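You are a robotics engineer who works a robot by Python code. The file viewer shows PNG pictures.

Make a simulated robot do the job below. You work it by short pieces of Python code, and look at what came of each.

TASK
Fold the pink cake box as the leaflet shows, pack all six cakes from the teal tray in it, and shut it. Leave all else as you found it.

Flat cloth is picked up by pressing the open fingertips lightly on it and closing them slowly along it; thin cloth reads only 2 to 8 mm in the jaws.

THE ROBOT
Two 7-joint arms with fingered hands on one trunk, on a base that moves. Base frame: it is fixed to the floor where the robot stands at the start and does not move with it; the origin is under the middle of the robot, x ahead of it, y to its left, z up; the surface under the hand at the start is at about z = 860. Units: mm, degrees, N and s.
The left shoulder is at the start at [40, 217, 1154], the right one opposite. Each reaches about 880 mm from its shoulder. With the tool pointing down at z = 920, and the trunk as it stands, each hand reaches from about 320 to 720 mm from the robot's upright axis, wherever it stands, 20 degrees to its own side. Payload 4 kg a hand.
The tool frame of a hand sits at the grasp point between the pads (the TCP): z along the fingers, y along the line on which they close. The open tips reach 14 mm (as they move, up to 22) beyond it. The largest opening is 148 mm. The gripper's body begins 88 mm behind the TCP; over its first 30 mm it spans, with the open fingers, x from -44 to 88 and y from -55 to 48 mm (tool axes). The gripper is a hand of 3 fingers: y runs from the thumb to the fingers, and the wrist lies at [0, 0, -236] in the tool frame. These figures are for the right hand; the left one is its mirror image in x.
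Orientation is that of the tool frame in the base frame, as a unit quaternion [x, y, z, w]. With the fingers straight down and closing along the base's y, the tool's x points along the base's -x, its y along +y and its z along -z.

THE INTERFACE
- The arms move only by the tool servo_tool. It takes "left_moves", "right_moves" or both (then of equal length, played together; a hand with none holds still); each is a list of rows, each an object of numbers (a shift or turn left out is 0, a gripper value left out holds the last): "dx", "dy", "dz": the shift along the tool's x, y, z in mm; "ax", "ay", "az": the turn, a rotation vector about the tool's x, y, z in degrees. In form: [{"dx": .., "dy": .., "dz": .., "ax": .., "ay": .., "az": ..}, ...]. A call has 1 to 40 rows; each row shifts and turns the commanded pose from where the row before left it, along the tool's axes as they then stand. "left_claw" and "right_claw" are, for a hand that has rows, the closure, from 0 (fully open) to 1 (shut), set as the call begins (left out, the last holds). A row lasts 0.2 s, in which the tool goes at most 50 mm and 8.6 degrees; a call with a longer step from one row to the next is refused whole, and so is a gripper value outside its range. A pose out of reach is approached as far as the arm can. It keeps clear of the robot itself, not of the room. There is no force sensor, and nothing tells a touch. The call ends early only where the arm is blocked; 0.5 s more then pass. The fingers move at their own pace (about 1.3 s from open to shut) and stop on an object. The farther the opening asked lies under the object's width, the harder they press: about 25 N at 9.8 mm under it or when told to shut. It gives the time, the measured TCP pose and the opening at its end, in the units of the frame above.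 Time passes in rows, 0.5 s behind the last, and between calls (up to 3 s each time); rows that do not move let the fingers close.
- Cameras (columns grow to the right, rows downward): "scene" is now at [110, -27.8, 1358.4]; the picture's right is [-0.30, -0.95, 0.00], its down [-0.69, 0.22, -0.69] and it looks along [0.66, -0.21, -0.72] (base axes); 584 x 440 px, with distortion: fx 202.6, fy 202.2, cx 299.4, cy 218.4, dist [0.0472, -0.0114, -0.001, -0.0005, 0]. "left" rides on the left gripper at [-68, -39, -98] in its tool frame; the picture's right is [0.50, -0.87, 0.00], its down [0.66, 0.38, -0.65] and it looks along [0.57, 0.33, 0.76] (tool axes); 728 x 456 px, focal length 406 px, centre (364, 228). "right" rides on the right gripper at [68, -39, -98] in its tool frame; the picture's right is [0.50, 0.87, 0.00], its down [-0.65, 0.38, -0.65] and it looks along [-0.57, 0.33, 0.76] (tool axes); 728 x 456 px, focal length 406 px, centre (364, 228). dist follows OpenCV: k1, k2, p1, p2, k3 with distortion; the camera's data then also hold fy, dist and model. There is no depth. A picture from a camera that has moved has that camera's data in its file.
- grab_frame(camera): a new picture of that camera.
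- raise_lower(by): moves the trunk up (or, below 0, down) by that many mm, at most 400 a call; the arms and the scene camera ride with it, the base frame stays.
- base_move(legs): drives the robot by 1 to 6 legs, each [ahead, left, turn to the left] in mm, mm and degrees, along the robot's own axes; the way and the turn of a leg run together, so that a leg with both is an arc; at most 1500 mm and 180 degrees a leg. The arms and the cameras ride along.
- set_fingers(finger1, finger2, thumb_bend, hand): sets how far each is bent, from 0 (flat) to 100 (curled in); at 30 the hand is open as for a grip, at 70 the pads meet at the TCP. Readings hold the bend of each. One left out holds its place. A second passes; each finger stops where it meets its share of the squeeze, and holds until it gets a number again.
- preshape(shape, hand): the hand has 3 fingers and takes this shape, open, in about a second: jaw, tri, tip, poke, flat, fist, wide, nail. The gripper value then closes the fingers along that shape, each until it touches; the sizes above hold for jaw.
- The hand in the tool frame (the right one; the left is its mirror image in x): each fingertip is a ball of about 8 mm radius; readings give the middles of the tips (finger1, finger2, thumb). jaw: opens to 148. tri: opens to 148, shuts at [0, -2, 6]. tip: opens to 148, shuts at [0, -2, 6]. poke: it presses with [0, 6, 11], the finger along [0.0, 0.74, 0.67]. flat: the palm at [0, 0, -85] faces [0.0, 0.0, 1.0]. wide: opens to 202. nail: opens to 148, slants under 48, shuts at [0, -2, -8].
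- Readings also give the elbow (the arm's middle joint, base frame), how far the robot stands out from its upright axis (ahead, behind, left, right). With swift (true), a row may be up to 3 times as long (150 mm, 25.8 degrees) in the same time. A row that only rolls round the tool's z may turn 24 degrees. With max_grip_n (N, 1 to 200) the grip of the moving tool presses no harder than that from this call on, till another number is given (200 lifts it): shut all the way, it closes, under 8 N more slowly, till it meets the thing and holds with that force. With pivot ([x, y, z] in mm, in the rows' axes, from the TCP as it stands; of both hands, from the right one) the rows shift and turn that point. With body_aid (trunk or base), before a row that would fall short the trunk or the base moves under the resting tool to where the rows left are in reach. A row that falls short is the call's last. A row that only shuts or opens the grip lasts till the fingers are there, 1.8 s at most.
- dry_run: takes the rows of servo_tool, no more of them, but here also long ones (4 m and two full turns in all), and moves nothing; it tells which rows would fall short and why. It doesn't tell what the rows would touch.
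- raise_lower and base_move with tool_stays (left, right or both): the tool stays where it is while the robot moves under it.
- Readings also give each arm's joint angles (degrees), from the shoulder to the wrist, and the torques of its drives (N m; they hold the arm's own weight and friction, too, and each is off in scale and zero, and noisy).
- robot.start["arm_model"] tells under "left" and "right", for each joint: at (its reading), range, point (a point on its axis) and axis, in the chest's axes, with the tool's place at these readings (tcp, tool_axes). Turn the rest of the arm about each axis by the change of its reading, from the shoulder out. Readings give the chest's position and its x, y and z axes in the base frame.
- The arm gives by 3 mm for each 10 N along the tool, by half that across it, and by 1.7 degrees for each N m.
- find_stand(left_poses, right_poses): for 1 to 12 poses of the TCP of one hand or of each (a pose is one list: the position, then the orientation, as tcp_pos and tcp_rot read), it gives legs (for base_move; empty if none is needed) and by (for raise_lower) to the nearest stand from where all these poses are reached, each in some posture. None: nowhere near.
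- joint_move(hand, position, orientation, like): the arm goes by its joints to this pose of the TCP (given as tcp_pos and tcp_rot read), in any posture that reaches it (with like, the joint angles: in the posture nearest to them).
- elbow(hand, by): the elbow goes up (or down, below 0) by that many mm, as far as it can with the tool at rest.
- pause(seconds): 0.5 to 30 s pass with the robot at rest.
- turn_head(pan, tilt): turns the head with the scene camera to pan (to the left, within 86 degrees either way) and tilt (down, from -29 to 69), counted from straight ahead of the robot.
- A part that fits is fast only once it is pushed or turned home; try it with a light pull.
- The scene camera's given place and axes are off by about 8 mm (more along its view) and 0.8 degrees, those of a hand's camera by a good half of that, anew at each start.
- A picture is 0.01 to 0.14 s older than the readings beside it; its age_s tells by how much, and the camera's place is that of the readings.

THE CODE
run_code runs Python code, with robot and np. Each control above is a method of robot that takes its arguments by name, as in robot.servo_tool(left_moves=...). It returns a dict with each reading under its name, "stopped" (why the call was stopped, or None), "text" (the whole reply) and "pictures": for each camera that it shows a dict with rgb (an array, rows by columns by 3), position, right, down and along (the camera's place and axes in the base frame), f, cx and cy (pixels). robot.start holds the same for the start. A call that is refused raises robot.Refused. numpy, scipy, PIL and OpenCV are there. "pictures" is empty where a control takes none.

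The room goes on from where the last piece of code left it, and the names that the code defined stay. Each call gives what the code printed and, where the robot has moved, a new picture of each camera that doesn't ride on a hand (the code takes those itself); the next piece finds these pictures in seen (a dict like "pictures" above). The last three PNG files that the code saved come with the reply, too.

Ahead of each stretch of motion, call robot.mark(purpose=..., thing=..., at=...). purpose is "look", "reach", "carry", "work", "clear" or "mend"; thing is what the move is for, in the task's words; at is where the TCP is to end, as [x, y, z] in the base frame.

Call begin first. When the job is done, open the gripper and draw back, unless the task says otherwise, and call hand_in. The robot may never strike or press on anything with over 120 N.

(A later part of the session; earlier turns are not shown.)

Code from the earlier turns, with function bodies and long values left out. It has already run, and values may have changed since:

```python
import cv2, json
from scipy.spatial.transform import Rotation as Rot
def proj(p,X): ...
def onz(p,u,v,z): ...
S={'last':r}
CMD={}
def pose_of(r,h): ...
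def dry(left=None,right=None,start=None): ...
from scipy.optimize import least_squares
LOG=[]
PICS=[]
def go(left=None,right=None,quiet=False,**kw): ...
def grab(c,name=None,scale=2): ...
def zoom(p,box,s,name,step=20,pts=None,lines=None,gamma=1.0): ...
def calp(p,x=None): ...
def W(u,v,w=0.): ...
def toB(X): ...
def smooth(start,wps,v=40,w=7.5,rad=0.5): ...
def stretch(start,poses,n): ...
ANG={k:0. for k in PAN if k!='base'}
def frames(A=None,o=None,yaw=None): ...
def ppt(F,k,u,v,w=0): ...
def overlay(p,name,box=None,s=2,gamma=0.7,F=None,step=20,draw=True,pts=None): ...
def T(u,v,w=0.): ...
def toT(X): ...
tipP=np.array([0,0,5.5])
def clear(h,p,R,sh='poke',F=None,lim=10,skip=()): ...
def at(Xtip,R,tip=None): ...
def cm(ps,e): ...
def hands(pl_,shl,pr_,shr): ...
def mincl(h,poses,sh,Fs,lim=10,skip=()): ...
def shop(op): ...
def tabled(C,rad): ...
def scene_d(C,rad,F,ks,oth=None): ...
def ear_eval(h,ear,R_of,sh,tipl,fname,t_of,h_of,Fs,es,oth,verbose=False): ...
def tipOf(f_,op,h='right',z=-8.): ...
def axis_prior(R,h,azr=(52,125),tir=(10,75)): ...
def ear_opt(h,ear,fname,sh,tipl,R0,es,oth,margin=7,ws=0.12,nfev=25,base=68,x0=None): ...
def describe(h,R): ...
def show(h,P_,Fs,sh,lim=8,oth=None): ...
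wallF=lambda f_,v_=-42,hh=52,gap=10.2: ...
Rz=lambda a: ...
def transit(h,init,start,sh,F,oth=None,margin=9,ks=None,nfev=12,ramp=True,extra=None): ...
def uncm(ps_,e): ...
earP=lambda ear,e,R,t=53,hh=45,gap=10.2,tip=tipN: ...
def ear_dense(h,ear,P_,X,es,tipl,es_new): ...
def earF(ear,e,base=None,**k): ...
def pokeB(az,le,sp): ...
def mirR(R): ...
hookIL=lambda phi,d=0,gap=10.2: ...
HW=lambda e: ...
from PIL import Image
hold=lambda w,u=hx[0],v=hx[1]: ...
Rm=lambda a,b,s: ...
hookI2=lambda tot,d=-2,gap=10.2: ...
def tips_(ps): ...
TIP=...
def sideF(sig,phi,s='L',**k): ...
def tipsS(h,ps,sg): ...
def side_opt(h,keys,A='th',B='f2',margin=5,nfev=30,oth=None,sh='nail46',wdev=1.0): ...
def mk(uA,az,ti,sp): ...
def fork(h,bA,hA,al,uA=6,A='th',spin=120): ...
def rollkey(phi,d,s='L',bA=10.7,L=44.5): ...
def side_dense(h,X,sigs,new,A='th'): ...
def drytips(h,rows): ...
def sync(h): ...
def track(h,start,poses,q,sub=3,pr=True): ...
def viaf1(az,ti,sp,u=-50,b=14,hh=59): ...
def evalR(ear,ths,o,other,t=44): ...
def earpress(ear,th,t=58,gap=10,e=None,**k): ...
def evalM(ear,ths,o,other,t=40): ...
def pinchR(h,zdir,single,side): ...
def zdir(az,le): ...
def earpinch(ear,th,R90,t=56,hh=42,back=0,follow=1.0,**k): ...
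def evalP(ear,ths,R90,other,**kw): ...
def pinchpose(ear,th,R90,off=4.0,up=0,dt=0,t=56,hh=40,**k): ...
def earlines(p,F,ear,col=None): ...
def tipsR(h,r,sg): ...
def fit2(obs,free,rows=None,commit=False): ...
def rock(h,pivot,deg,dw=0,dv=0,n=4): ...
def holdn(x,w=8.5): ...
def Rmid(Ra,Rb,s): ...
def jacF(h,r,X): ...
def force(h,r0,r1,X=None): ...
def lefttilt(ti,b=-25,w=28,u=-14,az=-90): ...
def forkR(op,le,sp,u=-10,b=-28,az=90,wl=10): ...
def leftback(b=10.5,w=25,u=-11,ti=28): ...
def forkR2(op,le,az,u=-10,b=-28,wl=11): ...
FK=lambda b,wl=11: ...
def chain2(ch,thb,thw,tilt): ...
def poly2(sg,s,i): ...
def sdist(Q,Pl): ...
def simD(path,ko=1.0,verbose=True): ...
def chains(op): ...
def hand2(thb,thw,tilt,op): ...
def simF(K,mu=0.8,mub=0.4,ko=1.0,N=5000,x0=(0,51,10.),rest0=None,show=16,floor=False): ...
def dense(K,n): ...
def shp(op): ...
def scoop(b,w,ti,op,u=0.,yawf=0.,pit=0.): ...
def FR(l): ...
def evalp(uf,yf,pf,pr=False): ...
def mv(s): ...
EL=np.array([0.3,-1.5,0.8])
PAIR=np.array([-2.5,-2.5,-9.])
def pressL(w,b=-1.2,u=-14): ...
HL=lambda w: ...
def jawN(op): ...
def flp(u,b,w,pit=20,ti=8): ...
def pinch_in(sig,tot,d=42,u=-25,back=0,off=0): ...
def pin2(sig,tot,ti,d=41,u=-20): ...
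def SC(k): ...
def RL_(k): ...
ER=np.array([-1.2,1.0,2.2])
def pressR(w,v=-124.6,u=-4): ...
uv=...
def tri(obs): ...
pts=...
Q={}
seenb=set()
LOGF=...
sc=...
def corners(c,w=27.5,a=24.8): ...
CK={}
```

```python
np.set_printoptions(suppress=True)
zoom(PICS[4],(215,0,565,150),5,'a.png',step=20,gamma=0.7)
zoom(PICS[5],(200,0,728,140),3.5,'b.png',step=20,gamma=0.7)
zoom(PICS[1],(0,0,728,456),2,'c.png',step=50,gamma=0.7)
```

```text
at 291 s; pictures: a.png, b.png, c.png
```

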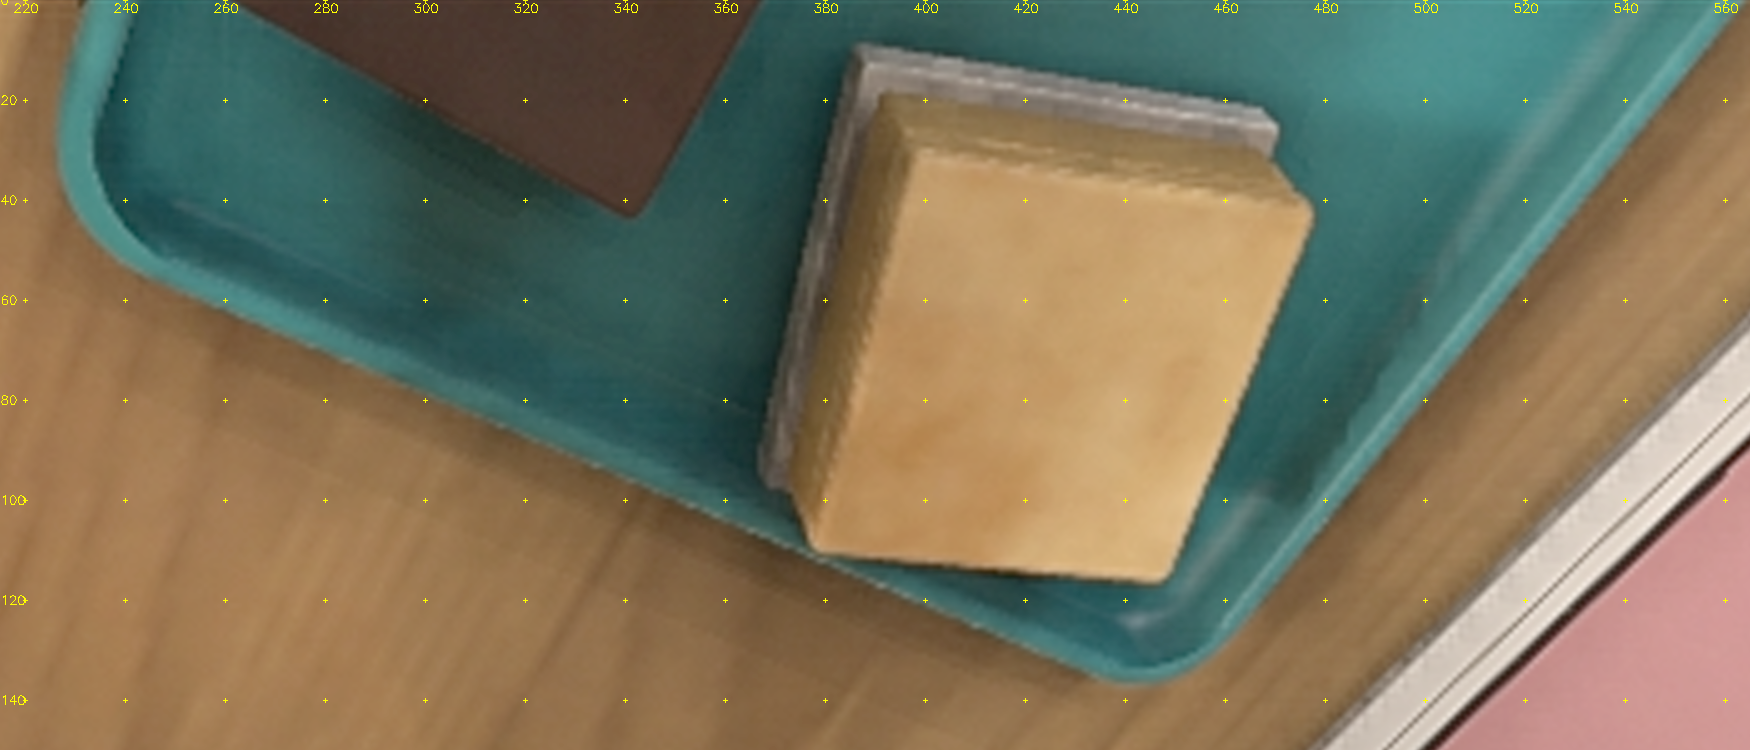

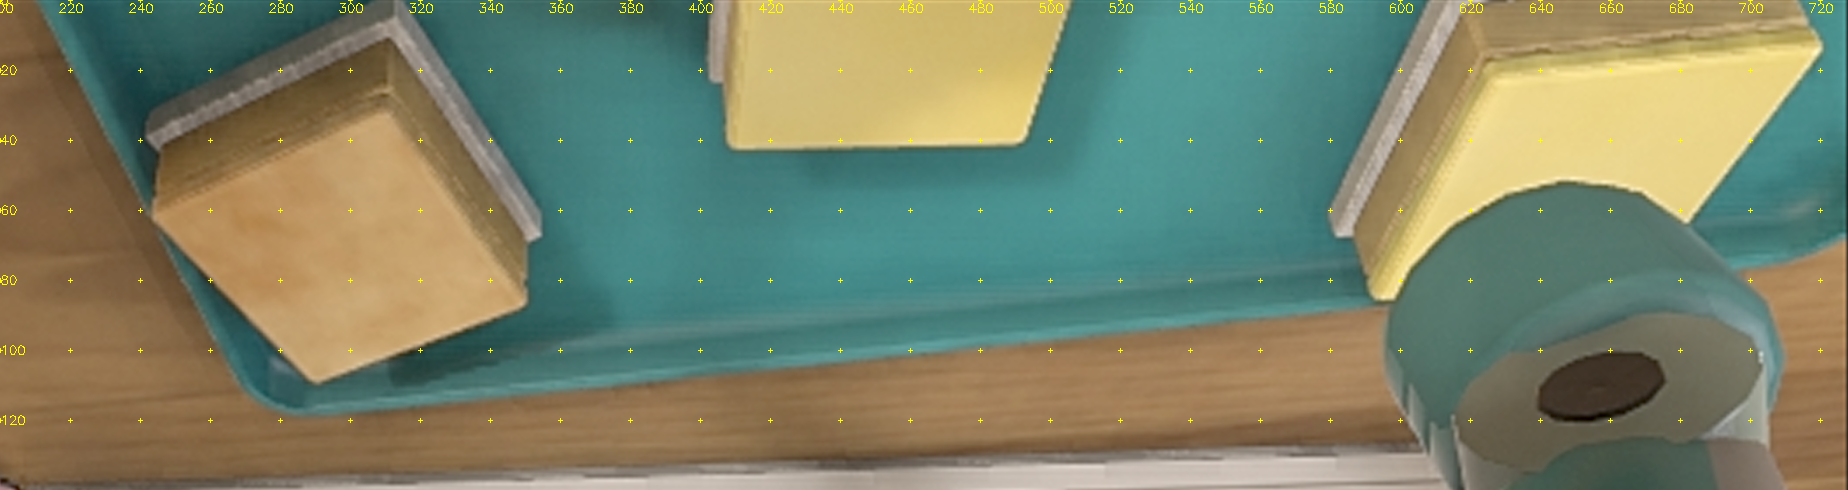

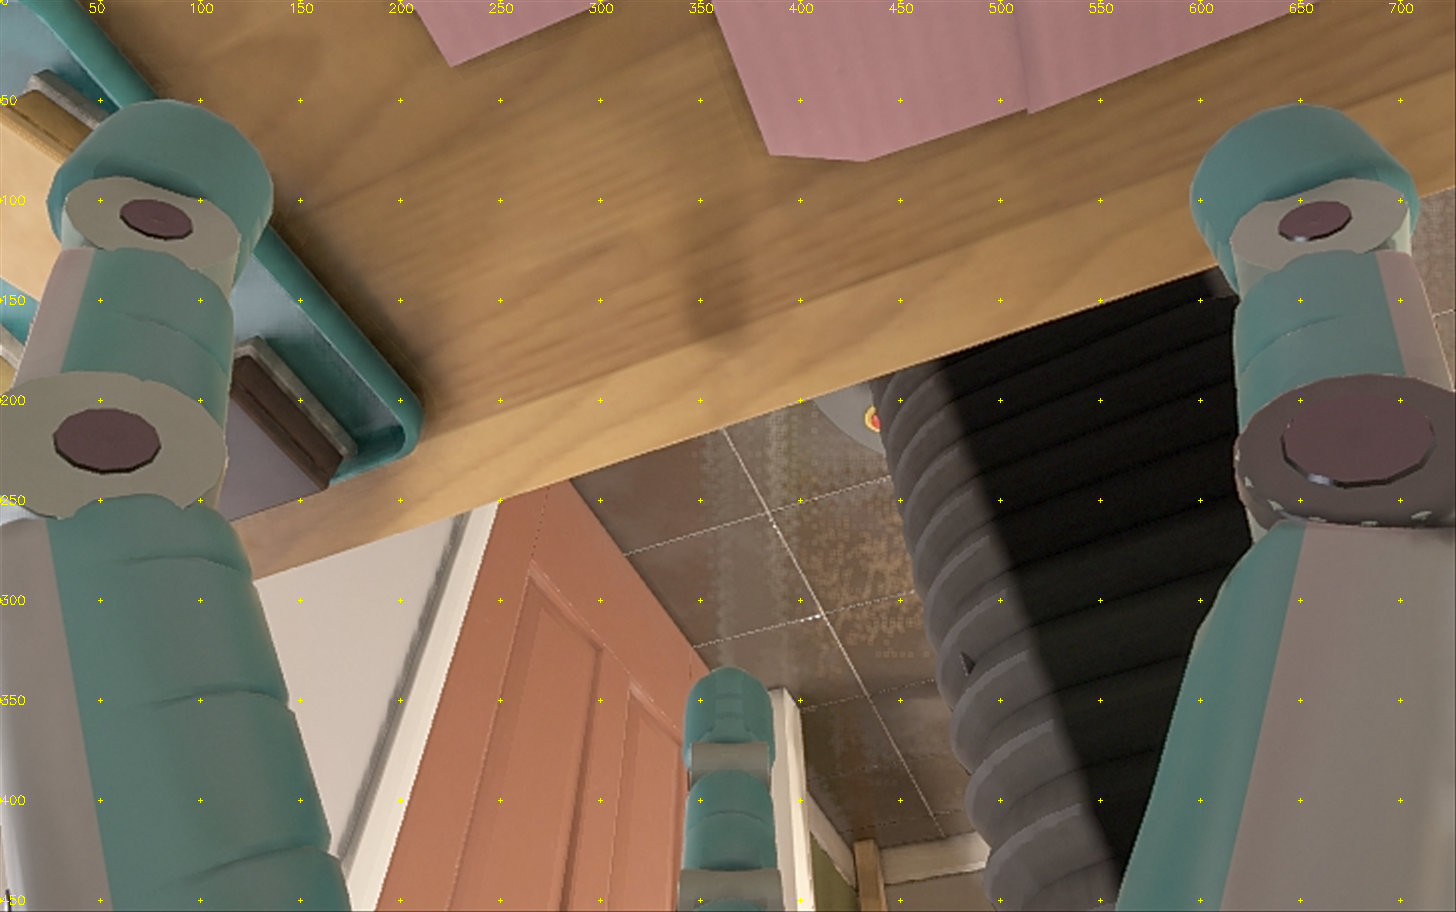

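```python
edge={4:{'R':[(260,62.5),(300,79),(340,96),(400,121.5),(425,132)],'B':[(480,105),(520,55),(560,5)],'F':[(231,3),(228,15)]},
      5:{'R':[(213,2),(230,35),(255,85)],'B':[(320,116),(400,108),(500,97),(580,89)]},
      147:{'B':[(90,207.2),(120,204),(150,200.7)],'F':[(40,255),(80,249.5),(130,242.5)],'L':[(25,240),(40,223.5)],'R':[(161.5,210),(156,228)]},
      8:{'B':[(150,208.5),(185,207)],'F':[(80,256.5),(130,253.5),(170,251)],'L':[(70,242),(85,224)],'R':[(200.5,217),(193,238)]}}
def f(x):
    cu,cv,ya,a,b,h=x; res=[]; cs,sn=np.cos(np.radians(ya)),np.sin(np.radians(ya))
    for i,e in edge.items():
        for k,pp in e.items():
            for px in pp:
                q=toT(onz(PICS[i],*px,861.8+h))[:2]-[cu,cv]; X=cs*q[0]+sn*q[1]; Y=-sn*q[0]+cs*q[1]
                d={'B':X-a,'F':-X-a,'L':Y-b,'R':-Y-b}[k]; res.append(d*(1 if i in (4,5) else 0.3))
    return np.array(res)
s=least_squares(f,[-100,490,0,90,155,15],loss='soft_l1'); print(s.x.round(1),s.fun.round(1)); TRAY=s.x.copy()
import matplotlib
```

```text
[-90.3 497.5   2.1  88.7 167.9   6.2] [ 0.1  0.4  1.1  2.3  2.7 -2.2 -1.6 -1.1 -1.6 -1.8 -3.4 -2.8 -1.2  6.1
  7.4  7.9  9.1 -4.4 -5.1 -5.7  3.4  4.1  4.9  0.1 -1.1 -0.2  0.3 -4.3
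 -4.7  2.7  3.2  3.6  0.5  0.2 -1.1 -1.6]
Traceback (most recent call last):
  File "code255", line 14, in <module>
    import matplotlib
ModuleNotFoundError: No module named 'matplotlib'
at 291 s; pictures: none, as the robot has not moved
```

```python
def f(x):
    cu,cv,ya,a,b,h=x; res=[]; cs,sn=np.cos(np.radians(ya)),np.sin(np.radians(ya))
    for i,e in edge.items():
        for k,pp in e.items():
            for px in pp:
                q=toT(onz(calp(PICS[i]),*px,861.8+h))[:2]-[cu,cv]; X=cs*q[0]+sn*q[1]; Y=-sn*q[0]+cs*q[1]
                d={'B':X-a,'F':-X-a,'L':Y-b,'R':-Y-b}[k]; res.append(d*(1 if i in (4,5) else 0.3))
    return np.array(res)
s=least_squares(f,[-100,490,0,90,155,15],loss='soft_l1'); print(s.x.round(1),s.fun.round(1)); TRAY=s.x.copy()
for px in [(655,270),(668,263),(690,250),(711,238)]:
    X=onz(calp(PICS[270]),*px,861.8); print(px,toB(X).round(1))
```

```text
[-90.7 503.3   1.2  88.6 170.3   6.5] [ 0.2 -0.   0.1  0.2  0.2 -1.5 -1.6 -1.8 -0.4 -0.8 -0.5 -0.5  0.2  1.5
  1.5  0.5  0.5  0.2 -0.1 -0.2  0.8  1.   1.2  0.2 -0.6  0.2  1.1  0.
  0.1  0.5  0.5  0.4  0.1  0.3 -0.3 -0.3]
(655, 270) [ 11.5 111.1   0. ]
(668, 263) [  2.8 111.7   0. ]
(690, 250) [-11.8 111.5   0. ]
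(711, 238) [-24.7 111.6   0. ]
at 291 s; pictures: none, as the robot has not moved
```

```python
print(PAIR,EL,ER,tipP,TIP)
for h in CMD: print(h,toB(CMD[h][0]).round(1),describe(h,CMD[h][1]),toB(pose_of(S['last'],h)[0]).round(1))
F=frames(); print(ppt(F,'sL',0,186).round(1),toB(ppt(F,'sL',0,186)).round(1),toB(ppt(F,'sL',0,191.5)).round(1),toB(ppt(F,'iL',0,258)).round(1))
```

```text
[-2.5 -2.5 -9. ] [ 0.3 -1.5  0.8] [-1.2  1.   2.2] [0.  0.  5.5] {'left': {'th': array([  0., -30.,  -8.]), 'f1': array([-26. ,  14.5,  -8. ]), 'f2': array([26. , 14.5, -8. ])}, 'right': {'th': array([  0., -30.,  -8.]), 'f1': array([26. , 14.5, -8. ]), 'f2': array([-26. ,  14.5,  -8. ])}}
left [-10.3  28.8  -8.2] (-56, 7, 82) [-8.3 26.5 -0.3]
right [   0.3 -116.6   86.9] (-18, 3, -72) [   0.6 -114.2   88.6]
[510.9  15.2 931. ] [ -0.  117.2  69.2] [ -0.  111.7  69.5] [ -0.  111.    3.4]
at 291 s; pictures: none, as the robot has not moved
```

```python
ids=[p['id'] for p in PICS[250:268] if p['cam']=='left']; print(ids,[ (PICS[i]['r']['t']) for i in ids])
ims=[]
for i in ids[-4:]:
    ims.append(zoom(PICS[i],(240,365,540,425),6,None,step=0,gamma=0.6))
Image.fromarray(np.vstack(ims)).save('a.png')
# earlier right-camera views of the left foot
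for p in PICS[200:268]:
    if p['cam']=='right':
        uv,z=proj(calp(p),np.array([W(u,111,0) for u in (-40,40)]))
        if (z>0).all() and (uv[:,0]>-20).all() and (uv[:,0]<748).all() and (uv[:,1]>-20).all() and (uv[:,1]<476).all(): print(p['id'],p['r']['t'],uv.round().tolist(),z.round())
```

```text
[250, 253, 255, 257, 259, 261, 263, 265] [276.7, 279.1, 280.9, 284.0, 285.1, 287.0, 288.9, 290.5]
200 215.2 [[297.0, 283.0], [207.0, 282.0]] [374. 363.]
203 215.2 [[297.0, 283.0], [207.0, 282.0]] [374. 363.]
204 220.0 [[285.0, 347.0], [158.0, 328.0]] [265. 255.]
205 221.0 [[281.0, 355.0], [152.0, 336.0]] [261. 251.]
206 222.6 [[281.0, 356.0], [151.0, 337.0]] [260. 251.]
208 228.1 [[460.0, 254.0], [365.0, 323.0]] [209. 253.]
209 230.2 [[427.0, 253.0], [333.0, 327.0]] [194. 238.]
210 231.9 [[414.0, 240.0], [323.0, 317.0]] [193. 237.]
213 233.4 [[416.0, 236.0], [322.0, 314.0]] [191. 235.]
216 234.7 [[418.0, 242.0], [323.0, 319.0]] [189. 233.]
218 236.4 [[431.0, 249.0], [336.0, 323.0]] [195. 239.]
221 238.0 [[459.0, 255.0], [365.0, 324.0]] [209. 253.]
225 241.9 [[586.0, 56.0], [525.0, 120.0]] [377. 435.]
228 244.2 [[586.0, 56.0], [526.0, 120.0]] [377. 434.]
231 246.2 [[585.0, 55.0], [524.0, 120.0]] [376. 434.]
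233 249.8 [[639.0, 88.0], [566.0, 152.0]] [346. 404.]
235 253.4 [[430.0, 12.0], [376.0, 96.0]] [314. 364.]
240 259.9 [[640.0, 174.0], [567.0, 233.0]] [352. 398.]
242 265.3 [[588.0, 137.0], [515.0, 206.0]] [318. 363.]
244 271.2 [[457.0, 24.0], [407.0, 98.0]] [365. 410.]
246 274.6 [[466.0, 51.0], [404.0, 137.0]] [291. 337.]
249 276.7 [[622.0, 155.0], [525.0, 234.0]] [253. 300.]
260 287.0 [[719.0, 232.0], [603.0, 300.0]] [241. 289.]
266 290.5 [[737.0, 222.0], [617.0, 292.0]] [240. 289.]
at 291 s; pictures: a.png
```

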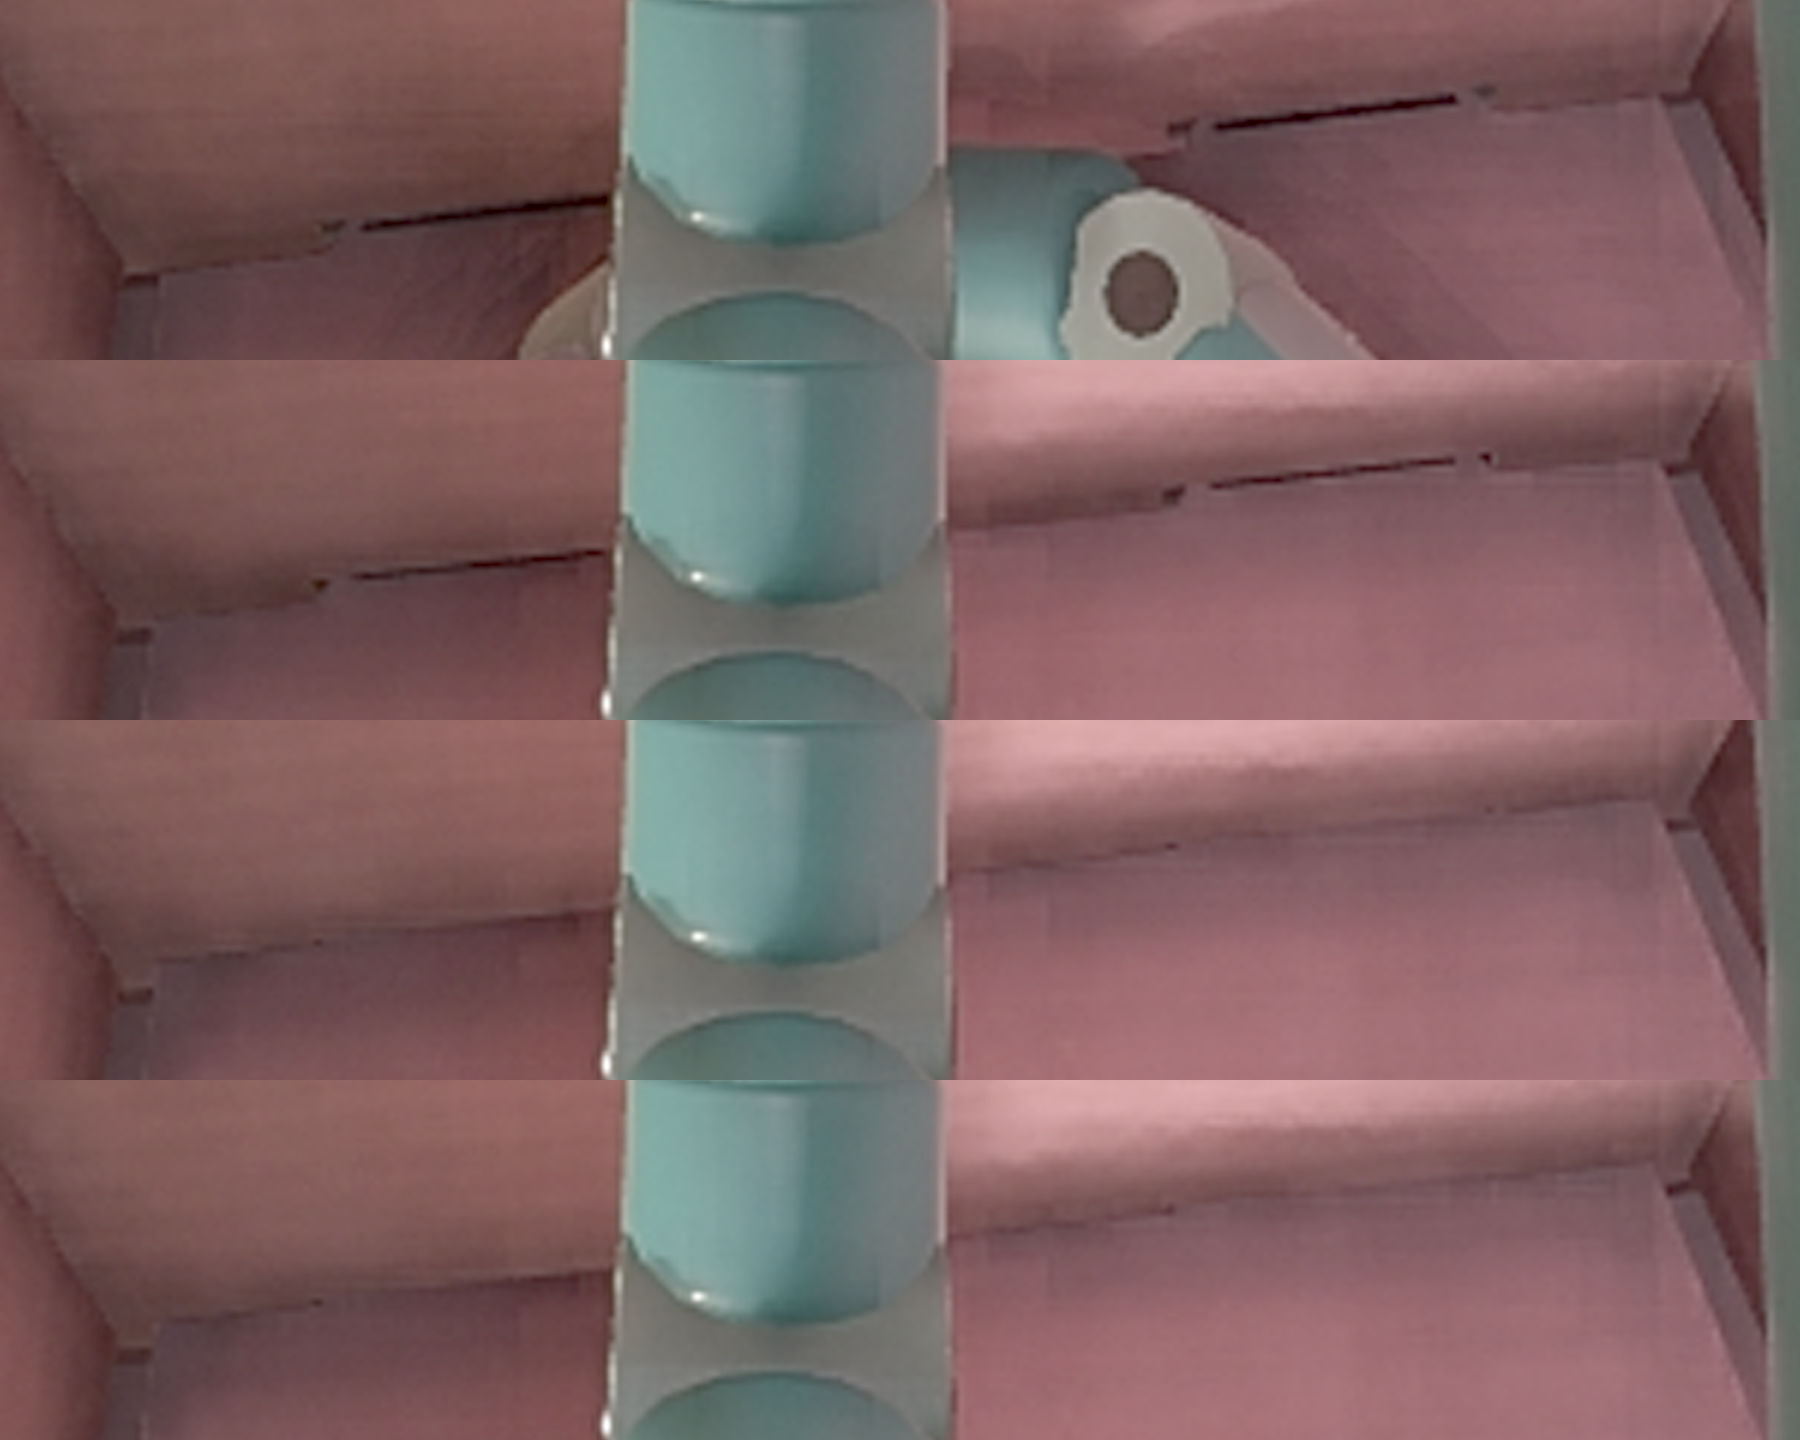

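```python
ims=[]
for i in [225,228,231,233,235,240,242,244,246,249,260,266]:
    uv,z=proj(calp(PICS[i]),np.array([W(0,120,0)])); c=uv[0].astype(int)
    im=zoom(PICS[i],(c[0]-80,c[1]-75,c[0]+80,c[1]+75),3,None,step=0,gamma=0.55); cv2.putText(im,str(i),(5,20),0,0.7,(255,255,0),2); ims.append(im)
Image.fromarray(np.vstack([np.hstack(ims[k:k+4]) for k in (0,4,8)])).save('a.png')
```

```text
at 291 s; pictures: a.png
```

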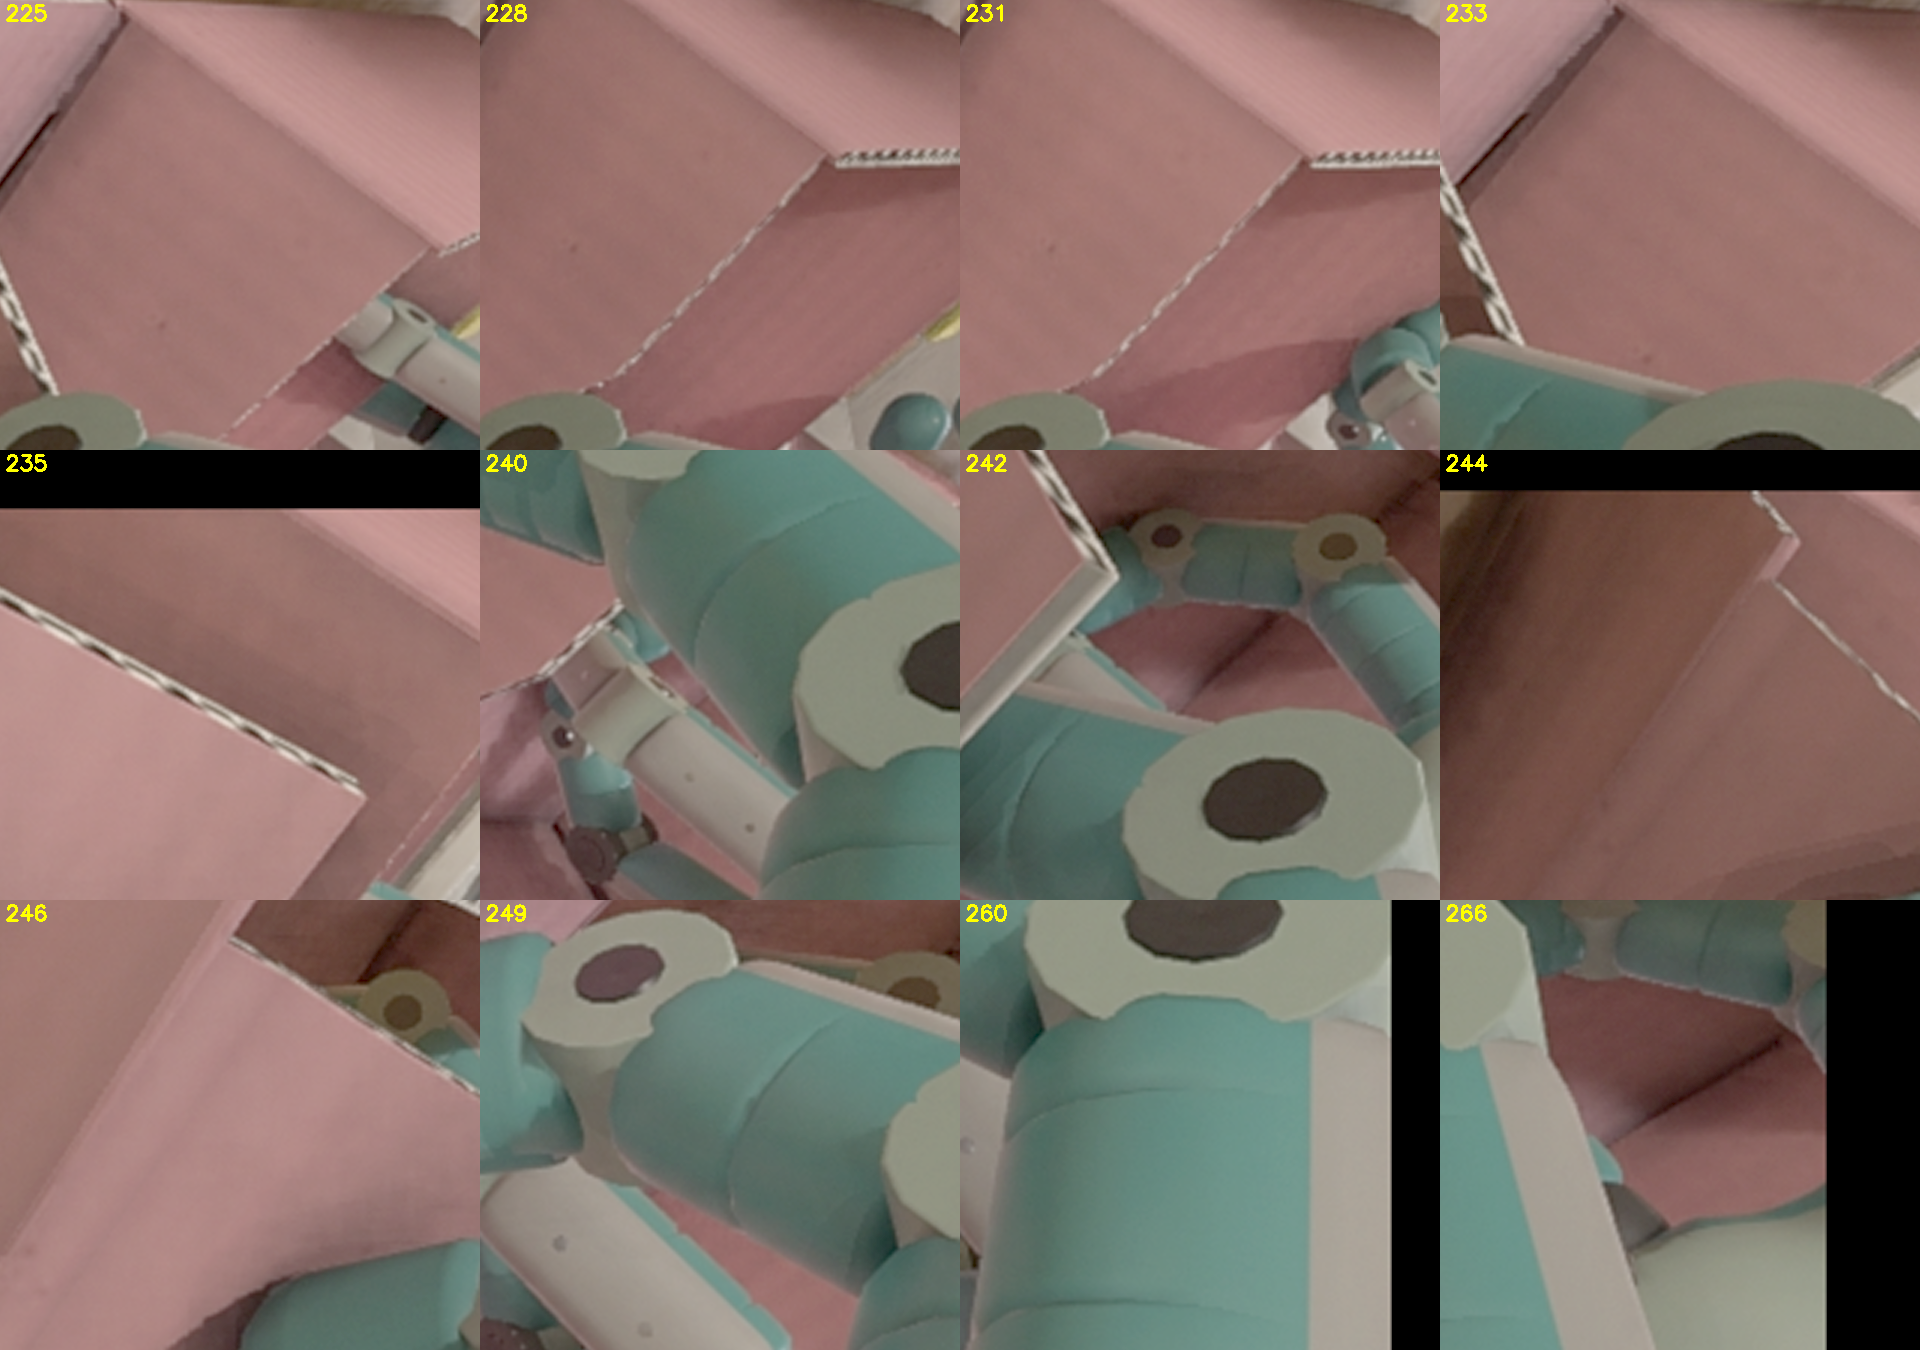

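```python
p=PICS[242]
uv,z=proj(calp(p),np.array([W(u,111.4+11,0) for u in (-56,-24.5,24.5,56)])); print(uv)
zoom(p,(520,75,650,190),10,'a.png',step=0,gamma=0.5,pts=uv+[0,-6])
zoom(PICS[246],(420,0,520,70),10,'b.png',step=0,gamma=0.5)
```

```text
[[611.70754011 124.58157537]
 [579.01228165 154.97992628]
 [534.53520452 196.33239944]
 [509.36285422 219.73634158]]
at 291 s; pictures: a.png, b.png
```

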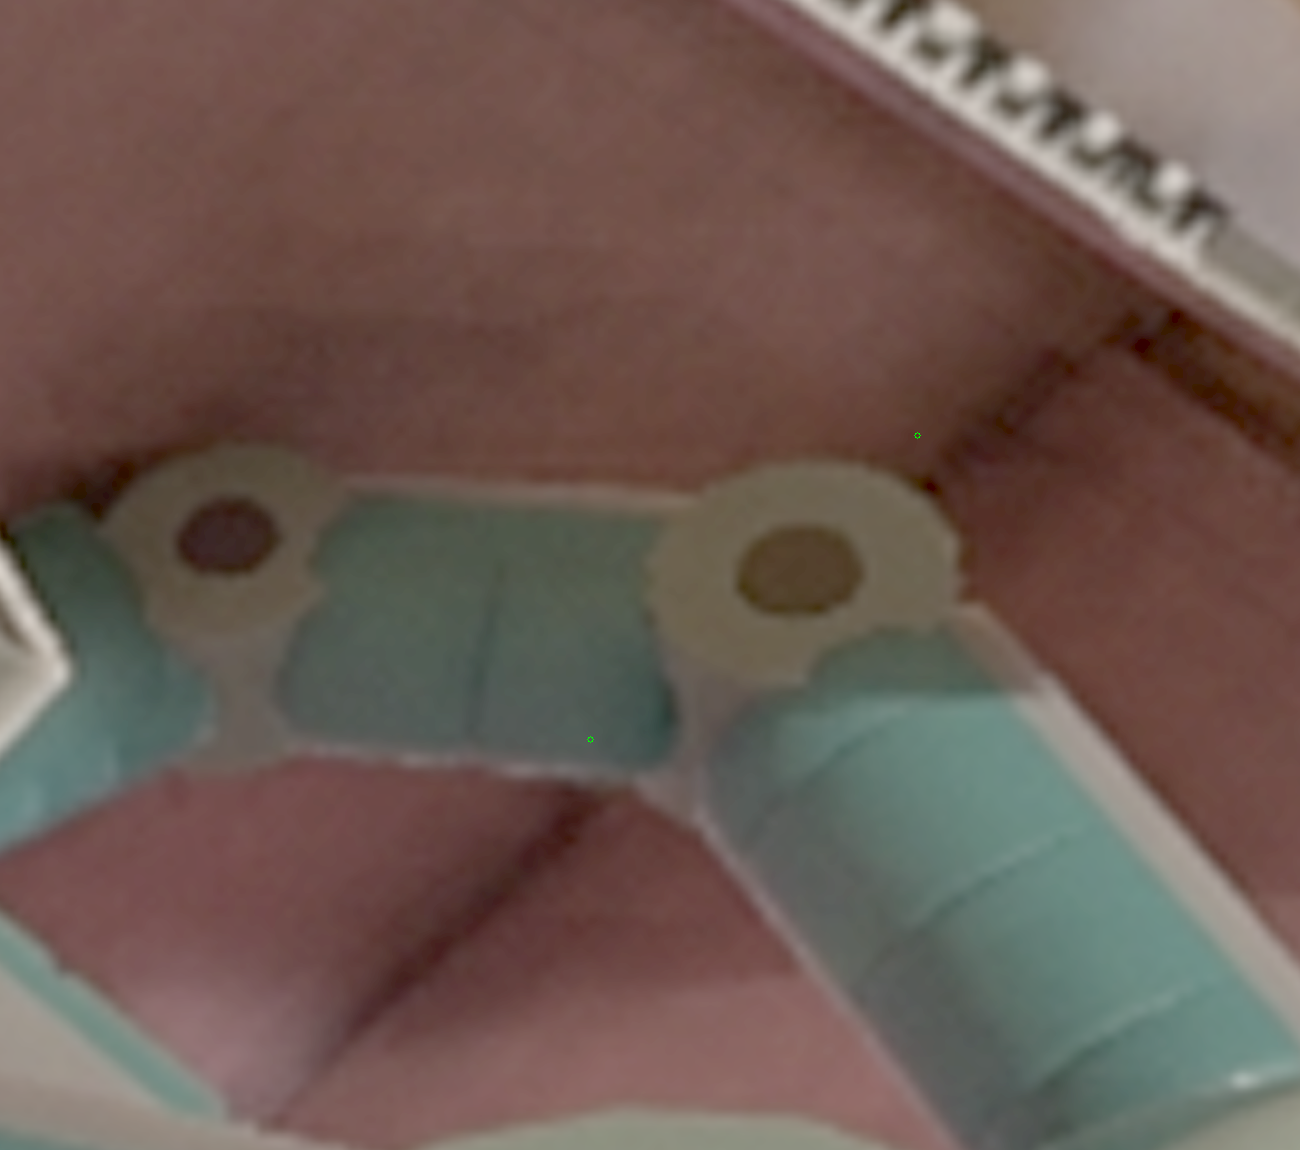

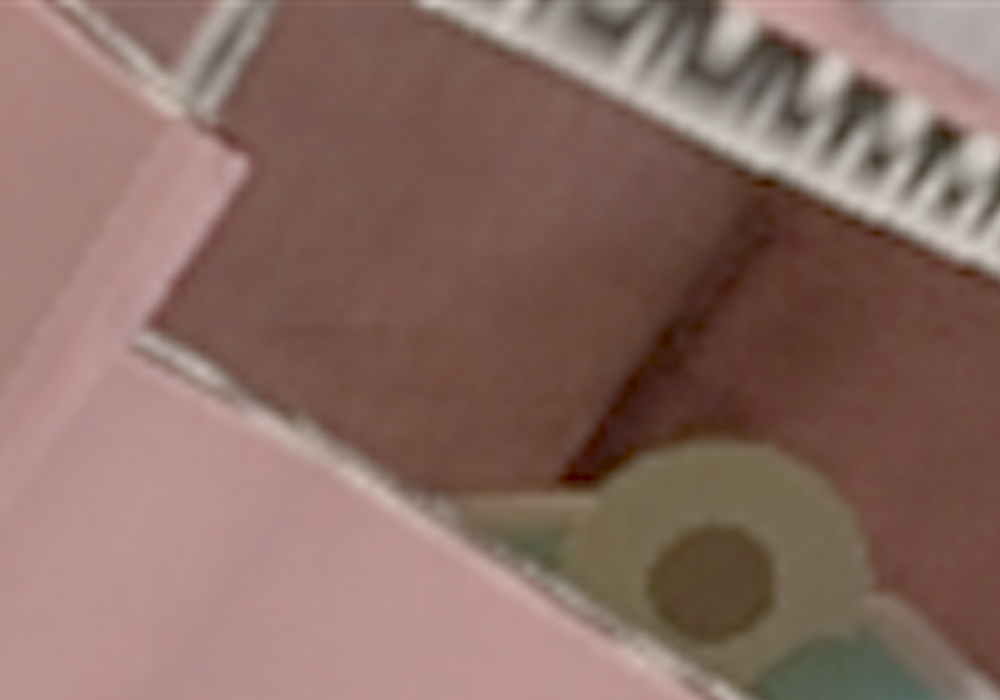

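```python
def camof(h,ps):
    m=1 if h=='right' else -1; src=PICS[270 if h=='right' else 269]; p0,R0=pose_of(src['r'],h); G=ps[1]*R0.inv()
    q=dict(src); q['position']=ps[0]+G.apply(np.array(src['position'])-p0)
    for k in ('right','down','along'): q[k]=G.apply(src[k])
    return calp(q)
CL=np.array([0,0,-9.])
def lidP(al,s,v,off):
    """point at distance s up the lid, off in front of it, lid leaning forward by al"""
    a=np.radians(al); H=toB(ppt(frames(),'B',144.5,0))
    return W(H[0]-s*np.sin(a)-off*np.cos(a),v,H[2]+s*np.cos(a)-off*np.sin(a))
def Fl(al,**kw):
    A=dict(ANG); A['lid']=90+al-A['B']; A.update(kw); return frames(A)
print(toB(ppt(frames(),'B',144.5,0)))
foot=np.array([W(u,111,0) for u in (-56,-24.5,24.5,56)])
for az,le,sp,X in [(60,20,-130,(0,-85,125)),(45,25,-110,(5,-80,135)),(45,25,-125,(5,-80,135)),(30,35,-90,(15,-65,155)),(60,30,-120,(5,-70,135)),(20,45,-80,(25,-50,170))]:
    ps=at(W(*X),pokeB(az,le,sp),CL); uv,z=proj(camof('right',ps),foot); print(az,le,sp,uv.round().astype(int).tolist(),z.round(),clear('right',*ps,'nail0',lim=15))
```

```text
[81.88380831 -0.         67.84800949]
60 20 -130 [[590, 143], [546, 162], [485, 188], [450, 202]] [289. 306. 331. 348.] {}
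45 25 -110 [[613, 138], [563, 151], [497, 168], [460, 178]] [281. 299. 326. 343.] {}
45 25 -125 [[658, 71], [604, 99], [535, 134], [498, 153]] [251. 272. 306. 327.] {}
30 35 -90 [[681, 123], [622, 128], [544, 134], [502, 137]] [253. 272. 302. 321.] {}
60 30 -120 [[570, 105], [523, 118], [458, 135], [421, 145]] [285. 300. 323. 337.] {}
20 45 -80 [[801, 114], [722, 112], [625, 110], [574, 109]] [210. 231. 265. 286.] {}
at 291 s; pictures: none, as the robot has not moved
```

```python
RL1=pokeB(-80,13,110)
def pL(w,v=112.6,u=-10): return cm(at(W(u,v,w),RL1,PAIR),EL)
p0,R0=CMD['left']
Rm=R0*Rot.from_rotvec((R0.inv()*RL1).as_rotvec()*0.3)
Lp=smooth(CMD['left'],[(W(-9,29,8),R0,14),(W(-9,45,55),Rm,30),cm(at(W(-10,88,92),RL1,PAIR),EL)+(32,),pL(86)+(18,)],w=8)
viaR=cm(at(W(15,-65,155),pokeB(30,35,-90),CL),ER)
Rp=smooth(CMD['right'],[cm(at(W(2,-105,112),pokeB(25,10,-105),CL),ER),viaR],v=20,w=6.5)
n=max(len(Lp),len(Rp)); Lp=stretch(CMD['left'],Lp,n); Rp=stretch(CMD['right'],Rp,n); print(n)
F=frames()
print(mincl('left',Lp[2:],'nail0',F,lim=12)); print(mincl('right',Rp,'nail0',F,lim=15))
print([hands(a,'nail0',b,'nail0')[0] for a,b in zip(Lp,Rp)])
dry(Lp,Rp)
o=track('right',CMD['right'],Rp,S['last']['right_joint angles'],pr=False); print(o[-1][0].round())
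Rpush=pokeB(12,46,-68)
push=[cm(at(lidP(al,128,-35,8),Rpush,CL),ER) for al in np.linspace(10,-55,9)]
print([clear('right',*ps,'nail0',F=Fl(al),lim=12) for ps,al in zip(push,np.linspace(10,-55,9))])
_=track('right',viaR,push,o[-1][0])
```

```text
8
{'oL:th0': 6.2, 'oL:f10': 5.7, 'sL:th0': 5.3, 'sL:f10': 4.7, 'iL:th0': 5.9, 'iL:f10': 5.4, 'sL:f20': 9.8, 'iL:f20': 9.9}
{}
[76.0, 76.9, 76.6, 78.7, 87.1, 98.3, 107.3, 112.2]
every row is in reach
left fingertips at the last pose, as now bent (base frame): [[494.0, 11.0, 948.0], [500.0, 3.0, 949.0], [505.0, 12.0, 947.0]]
right fingertips at the last pose, as now bent (base frame): [[499.0, -167.0, 1013.0], [508.0, -164.0, 1019.0], [508.0, -174.0, 1016.0]]
[  84.   26.  -72.   96. -143.   93.  100.]
[{'lid:th0': -9.1, 'lid:th1': -8.8, 'lid:th2': 7.2, 'lid:f10': 4.8, 'lid:f20': -5.7, 'lid:f21': -5.7, 'tuck:th0': 0.9, 'tuck:th1': -7.4, 'tuck:th2': -4.6, 'tuck:f20': -3.6, 'tuck:f21': -3.6, 'tuck:f22': 3.0}, {'lid:th0': -8.7, 'lid:th1': -8.7, 'lid:th2': 9.5, 'lid:f10': 3.7, 'lid:f20': -4.2, 'lid:f21': -3.5, 'tuck:th0': -0.4, 'tuck:th1': -5.5, 'tuck:th2': 0.6, 'tuck:f20': -2.3, 'tuck:f21': -2.3, 'tuck:f22': 9.5}, {'lid:th0': -7.1, 'lid:th1': -7.1, 'lid:f10': 2.5, 'lid:f20': -4.1, 'lid:f21': -1.2, 'tuck:th0': -1.1, 'tuck:th1': -3.5, 'tuck:th2': 5.7, 'tuck:f20': -0.4, 'tuck:f21': -0.4}, {'lid:th0': -5.7, 'lid:th1': -5.3, 'lid:f10': 1.3, 'lid:f20': -3.8, 'lid:f21': 1.1, 'tuck:th0': -1.1, 'tuck:th1': -1.1, 'tuck:th2': 10.7, 'tuck:f20': 1.8, 'tuck:f21': 1.8}, {'lid:th0': -5.5, 'lid:th1': -3.5, 'lid:f10': -0.0, 'lid:f20': -3.6, 'lid:f21': 3.4, 'tuck:th0': -0.4, 'tuck:th1': -0.4, 'tuck:f20': 4.1, 'tuck:f21': 4.1}, {'lid:th0': -5.2, 'lid:th1': -1.6, 'lid:f10': -1.3, 'lid:f20': -3.2, 'lid:f21': 5.6, 'tuck:th0': 0.8, 'tuck:th1': 0.8, 'tuck:f20':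 5.8, 'tuck:f21': 6.4}, {'lid:th0': -4.9, 'lid:th1': 0.4, 'lid:f10': -2.6, 'lid:f11': 8.2, 'lid:f20': -2.8, 'lid:f21': 7.6, 'tuck:th0': 2.3, 'tuck:th1': 2.3, 'tuck:f20': 7.2, 'tuck:f21': 8.7}, {'lid:th0': -4.5, 'lid:th1': 2.2, 'lid:f10': -3.9, 'lid:f11': 4.2, 'lid:f20': -2.4, 'lid:f21': 9.5, 'tuck:th0': 4.1, 'tuck:th1': 4.1, 'tuck:f20': 8.2, 'tuck:f21': 10.9}, {'lid:th0': -4.0, 'lid:th1': 4.1, 'lid:f10': -5.1, 'lid:f11': 0.0, 'lid:f20': -1.9, 'lid:f21': 11.1, 'tuck:th0': 5.6, 'tuck:th1': 6.0, 'tuck:f20': 8.9}]
(12, 46, -68) [90, 19, -80, 94, -158, 94, 103] 0.0 [ 253. -400. 1159.]
(12, 46, -68) [90, 18, -79, 90, -156, 92, 101] 0.0 [ 256. -393. 1159.]
(12, 46, -68) [90, 17, -78, 85, -155, 89, 98] 0.0 [ 259. -385. 1157.]
(12, 46, -68) [89, 15, -78, 79, -154, 86, 96] 0.0 [ 263. -375. 1155.]
(12, 46, -68) [89, 13, -77, 74, -153, 84, 94] 0.0 [ 266. -365. 1151.]
(12, 46, -68) [88, 11, -76, 68, -152, 81, 91] 0.0 [ 269. -353. 1146.]
(12, 46, -68) [87, 10, -75, 63, -151, 77, 89] 0.0 [ 272. -341. 1141.]
(12, 46, -68) [86, 8, -75, 57, -150, 74, 87] 0.0 [ 274. -329. 1135.]
(12, 46, -68) [85, 5, -74, 52, -149, 71, 85] 0.0 [ 276. -316. 1129.]
at 291 s; pictures: scene
```

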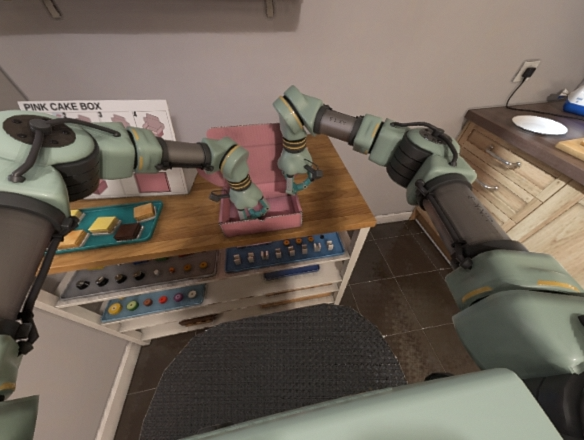

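```python
robot.mark(purpose='reach',thing='pink cake box: top of the left wall (left hand) and the lid (right hand)',at=[float(x) for x in Lp[-1][0]])
r=go(Lp,Rp)
p=grab('right'); uv,z=proj(calp(p),foot); c=uv.mean(0).astype(int)
zoom(p,(c[0]-150,c[1]-60,c[0]+150,c[1]+60),6,'a.png',step=0,gamma=0.55,pts=uv+[0,-8])
overlay(p,'b.png',None,2,step=50)
overlay(grab('left'),'c.png',None,2,step=50)
print(tipsR('left',r,1))
```

```text
left [498.    5.8 938.4] err [-0.9 -2.3 -0.6] [ 0.1  0.3 -0.1] w 0.1 bend [76.0, 75.0, 64.0] q [109, 26, -121, 81, -80, 71, 54]
right [ 510.3 -166.  1008.8] err [-0.5  0.5  1.6] [-0.2  0.4 -0.2] w 0.0 bend [76.0, 76.0, 86.0] q [84, 26, -71, 98, -145, 96, 100]
pic right 271
pic left 272
[[-15.7, -7.1, 85.1], [-9.4, -13.6, 87.0], [-7.0, -4.3, 84.5]]
at 293 s; pictures: scene, a.png, b.png, c.png
```

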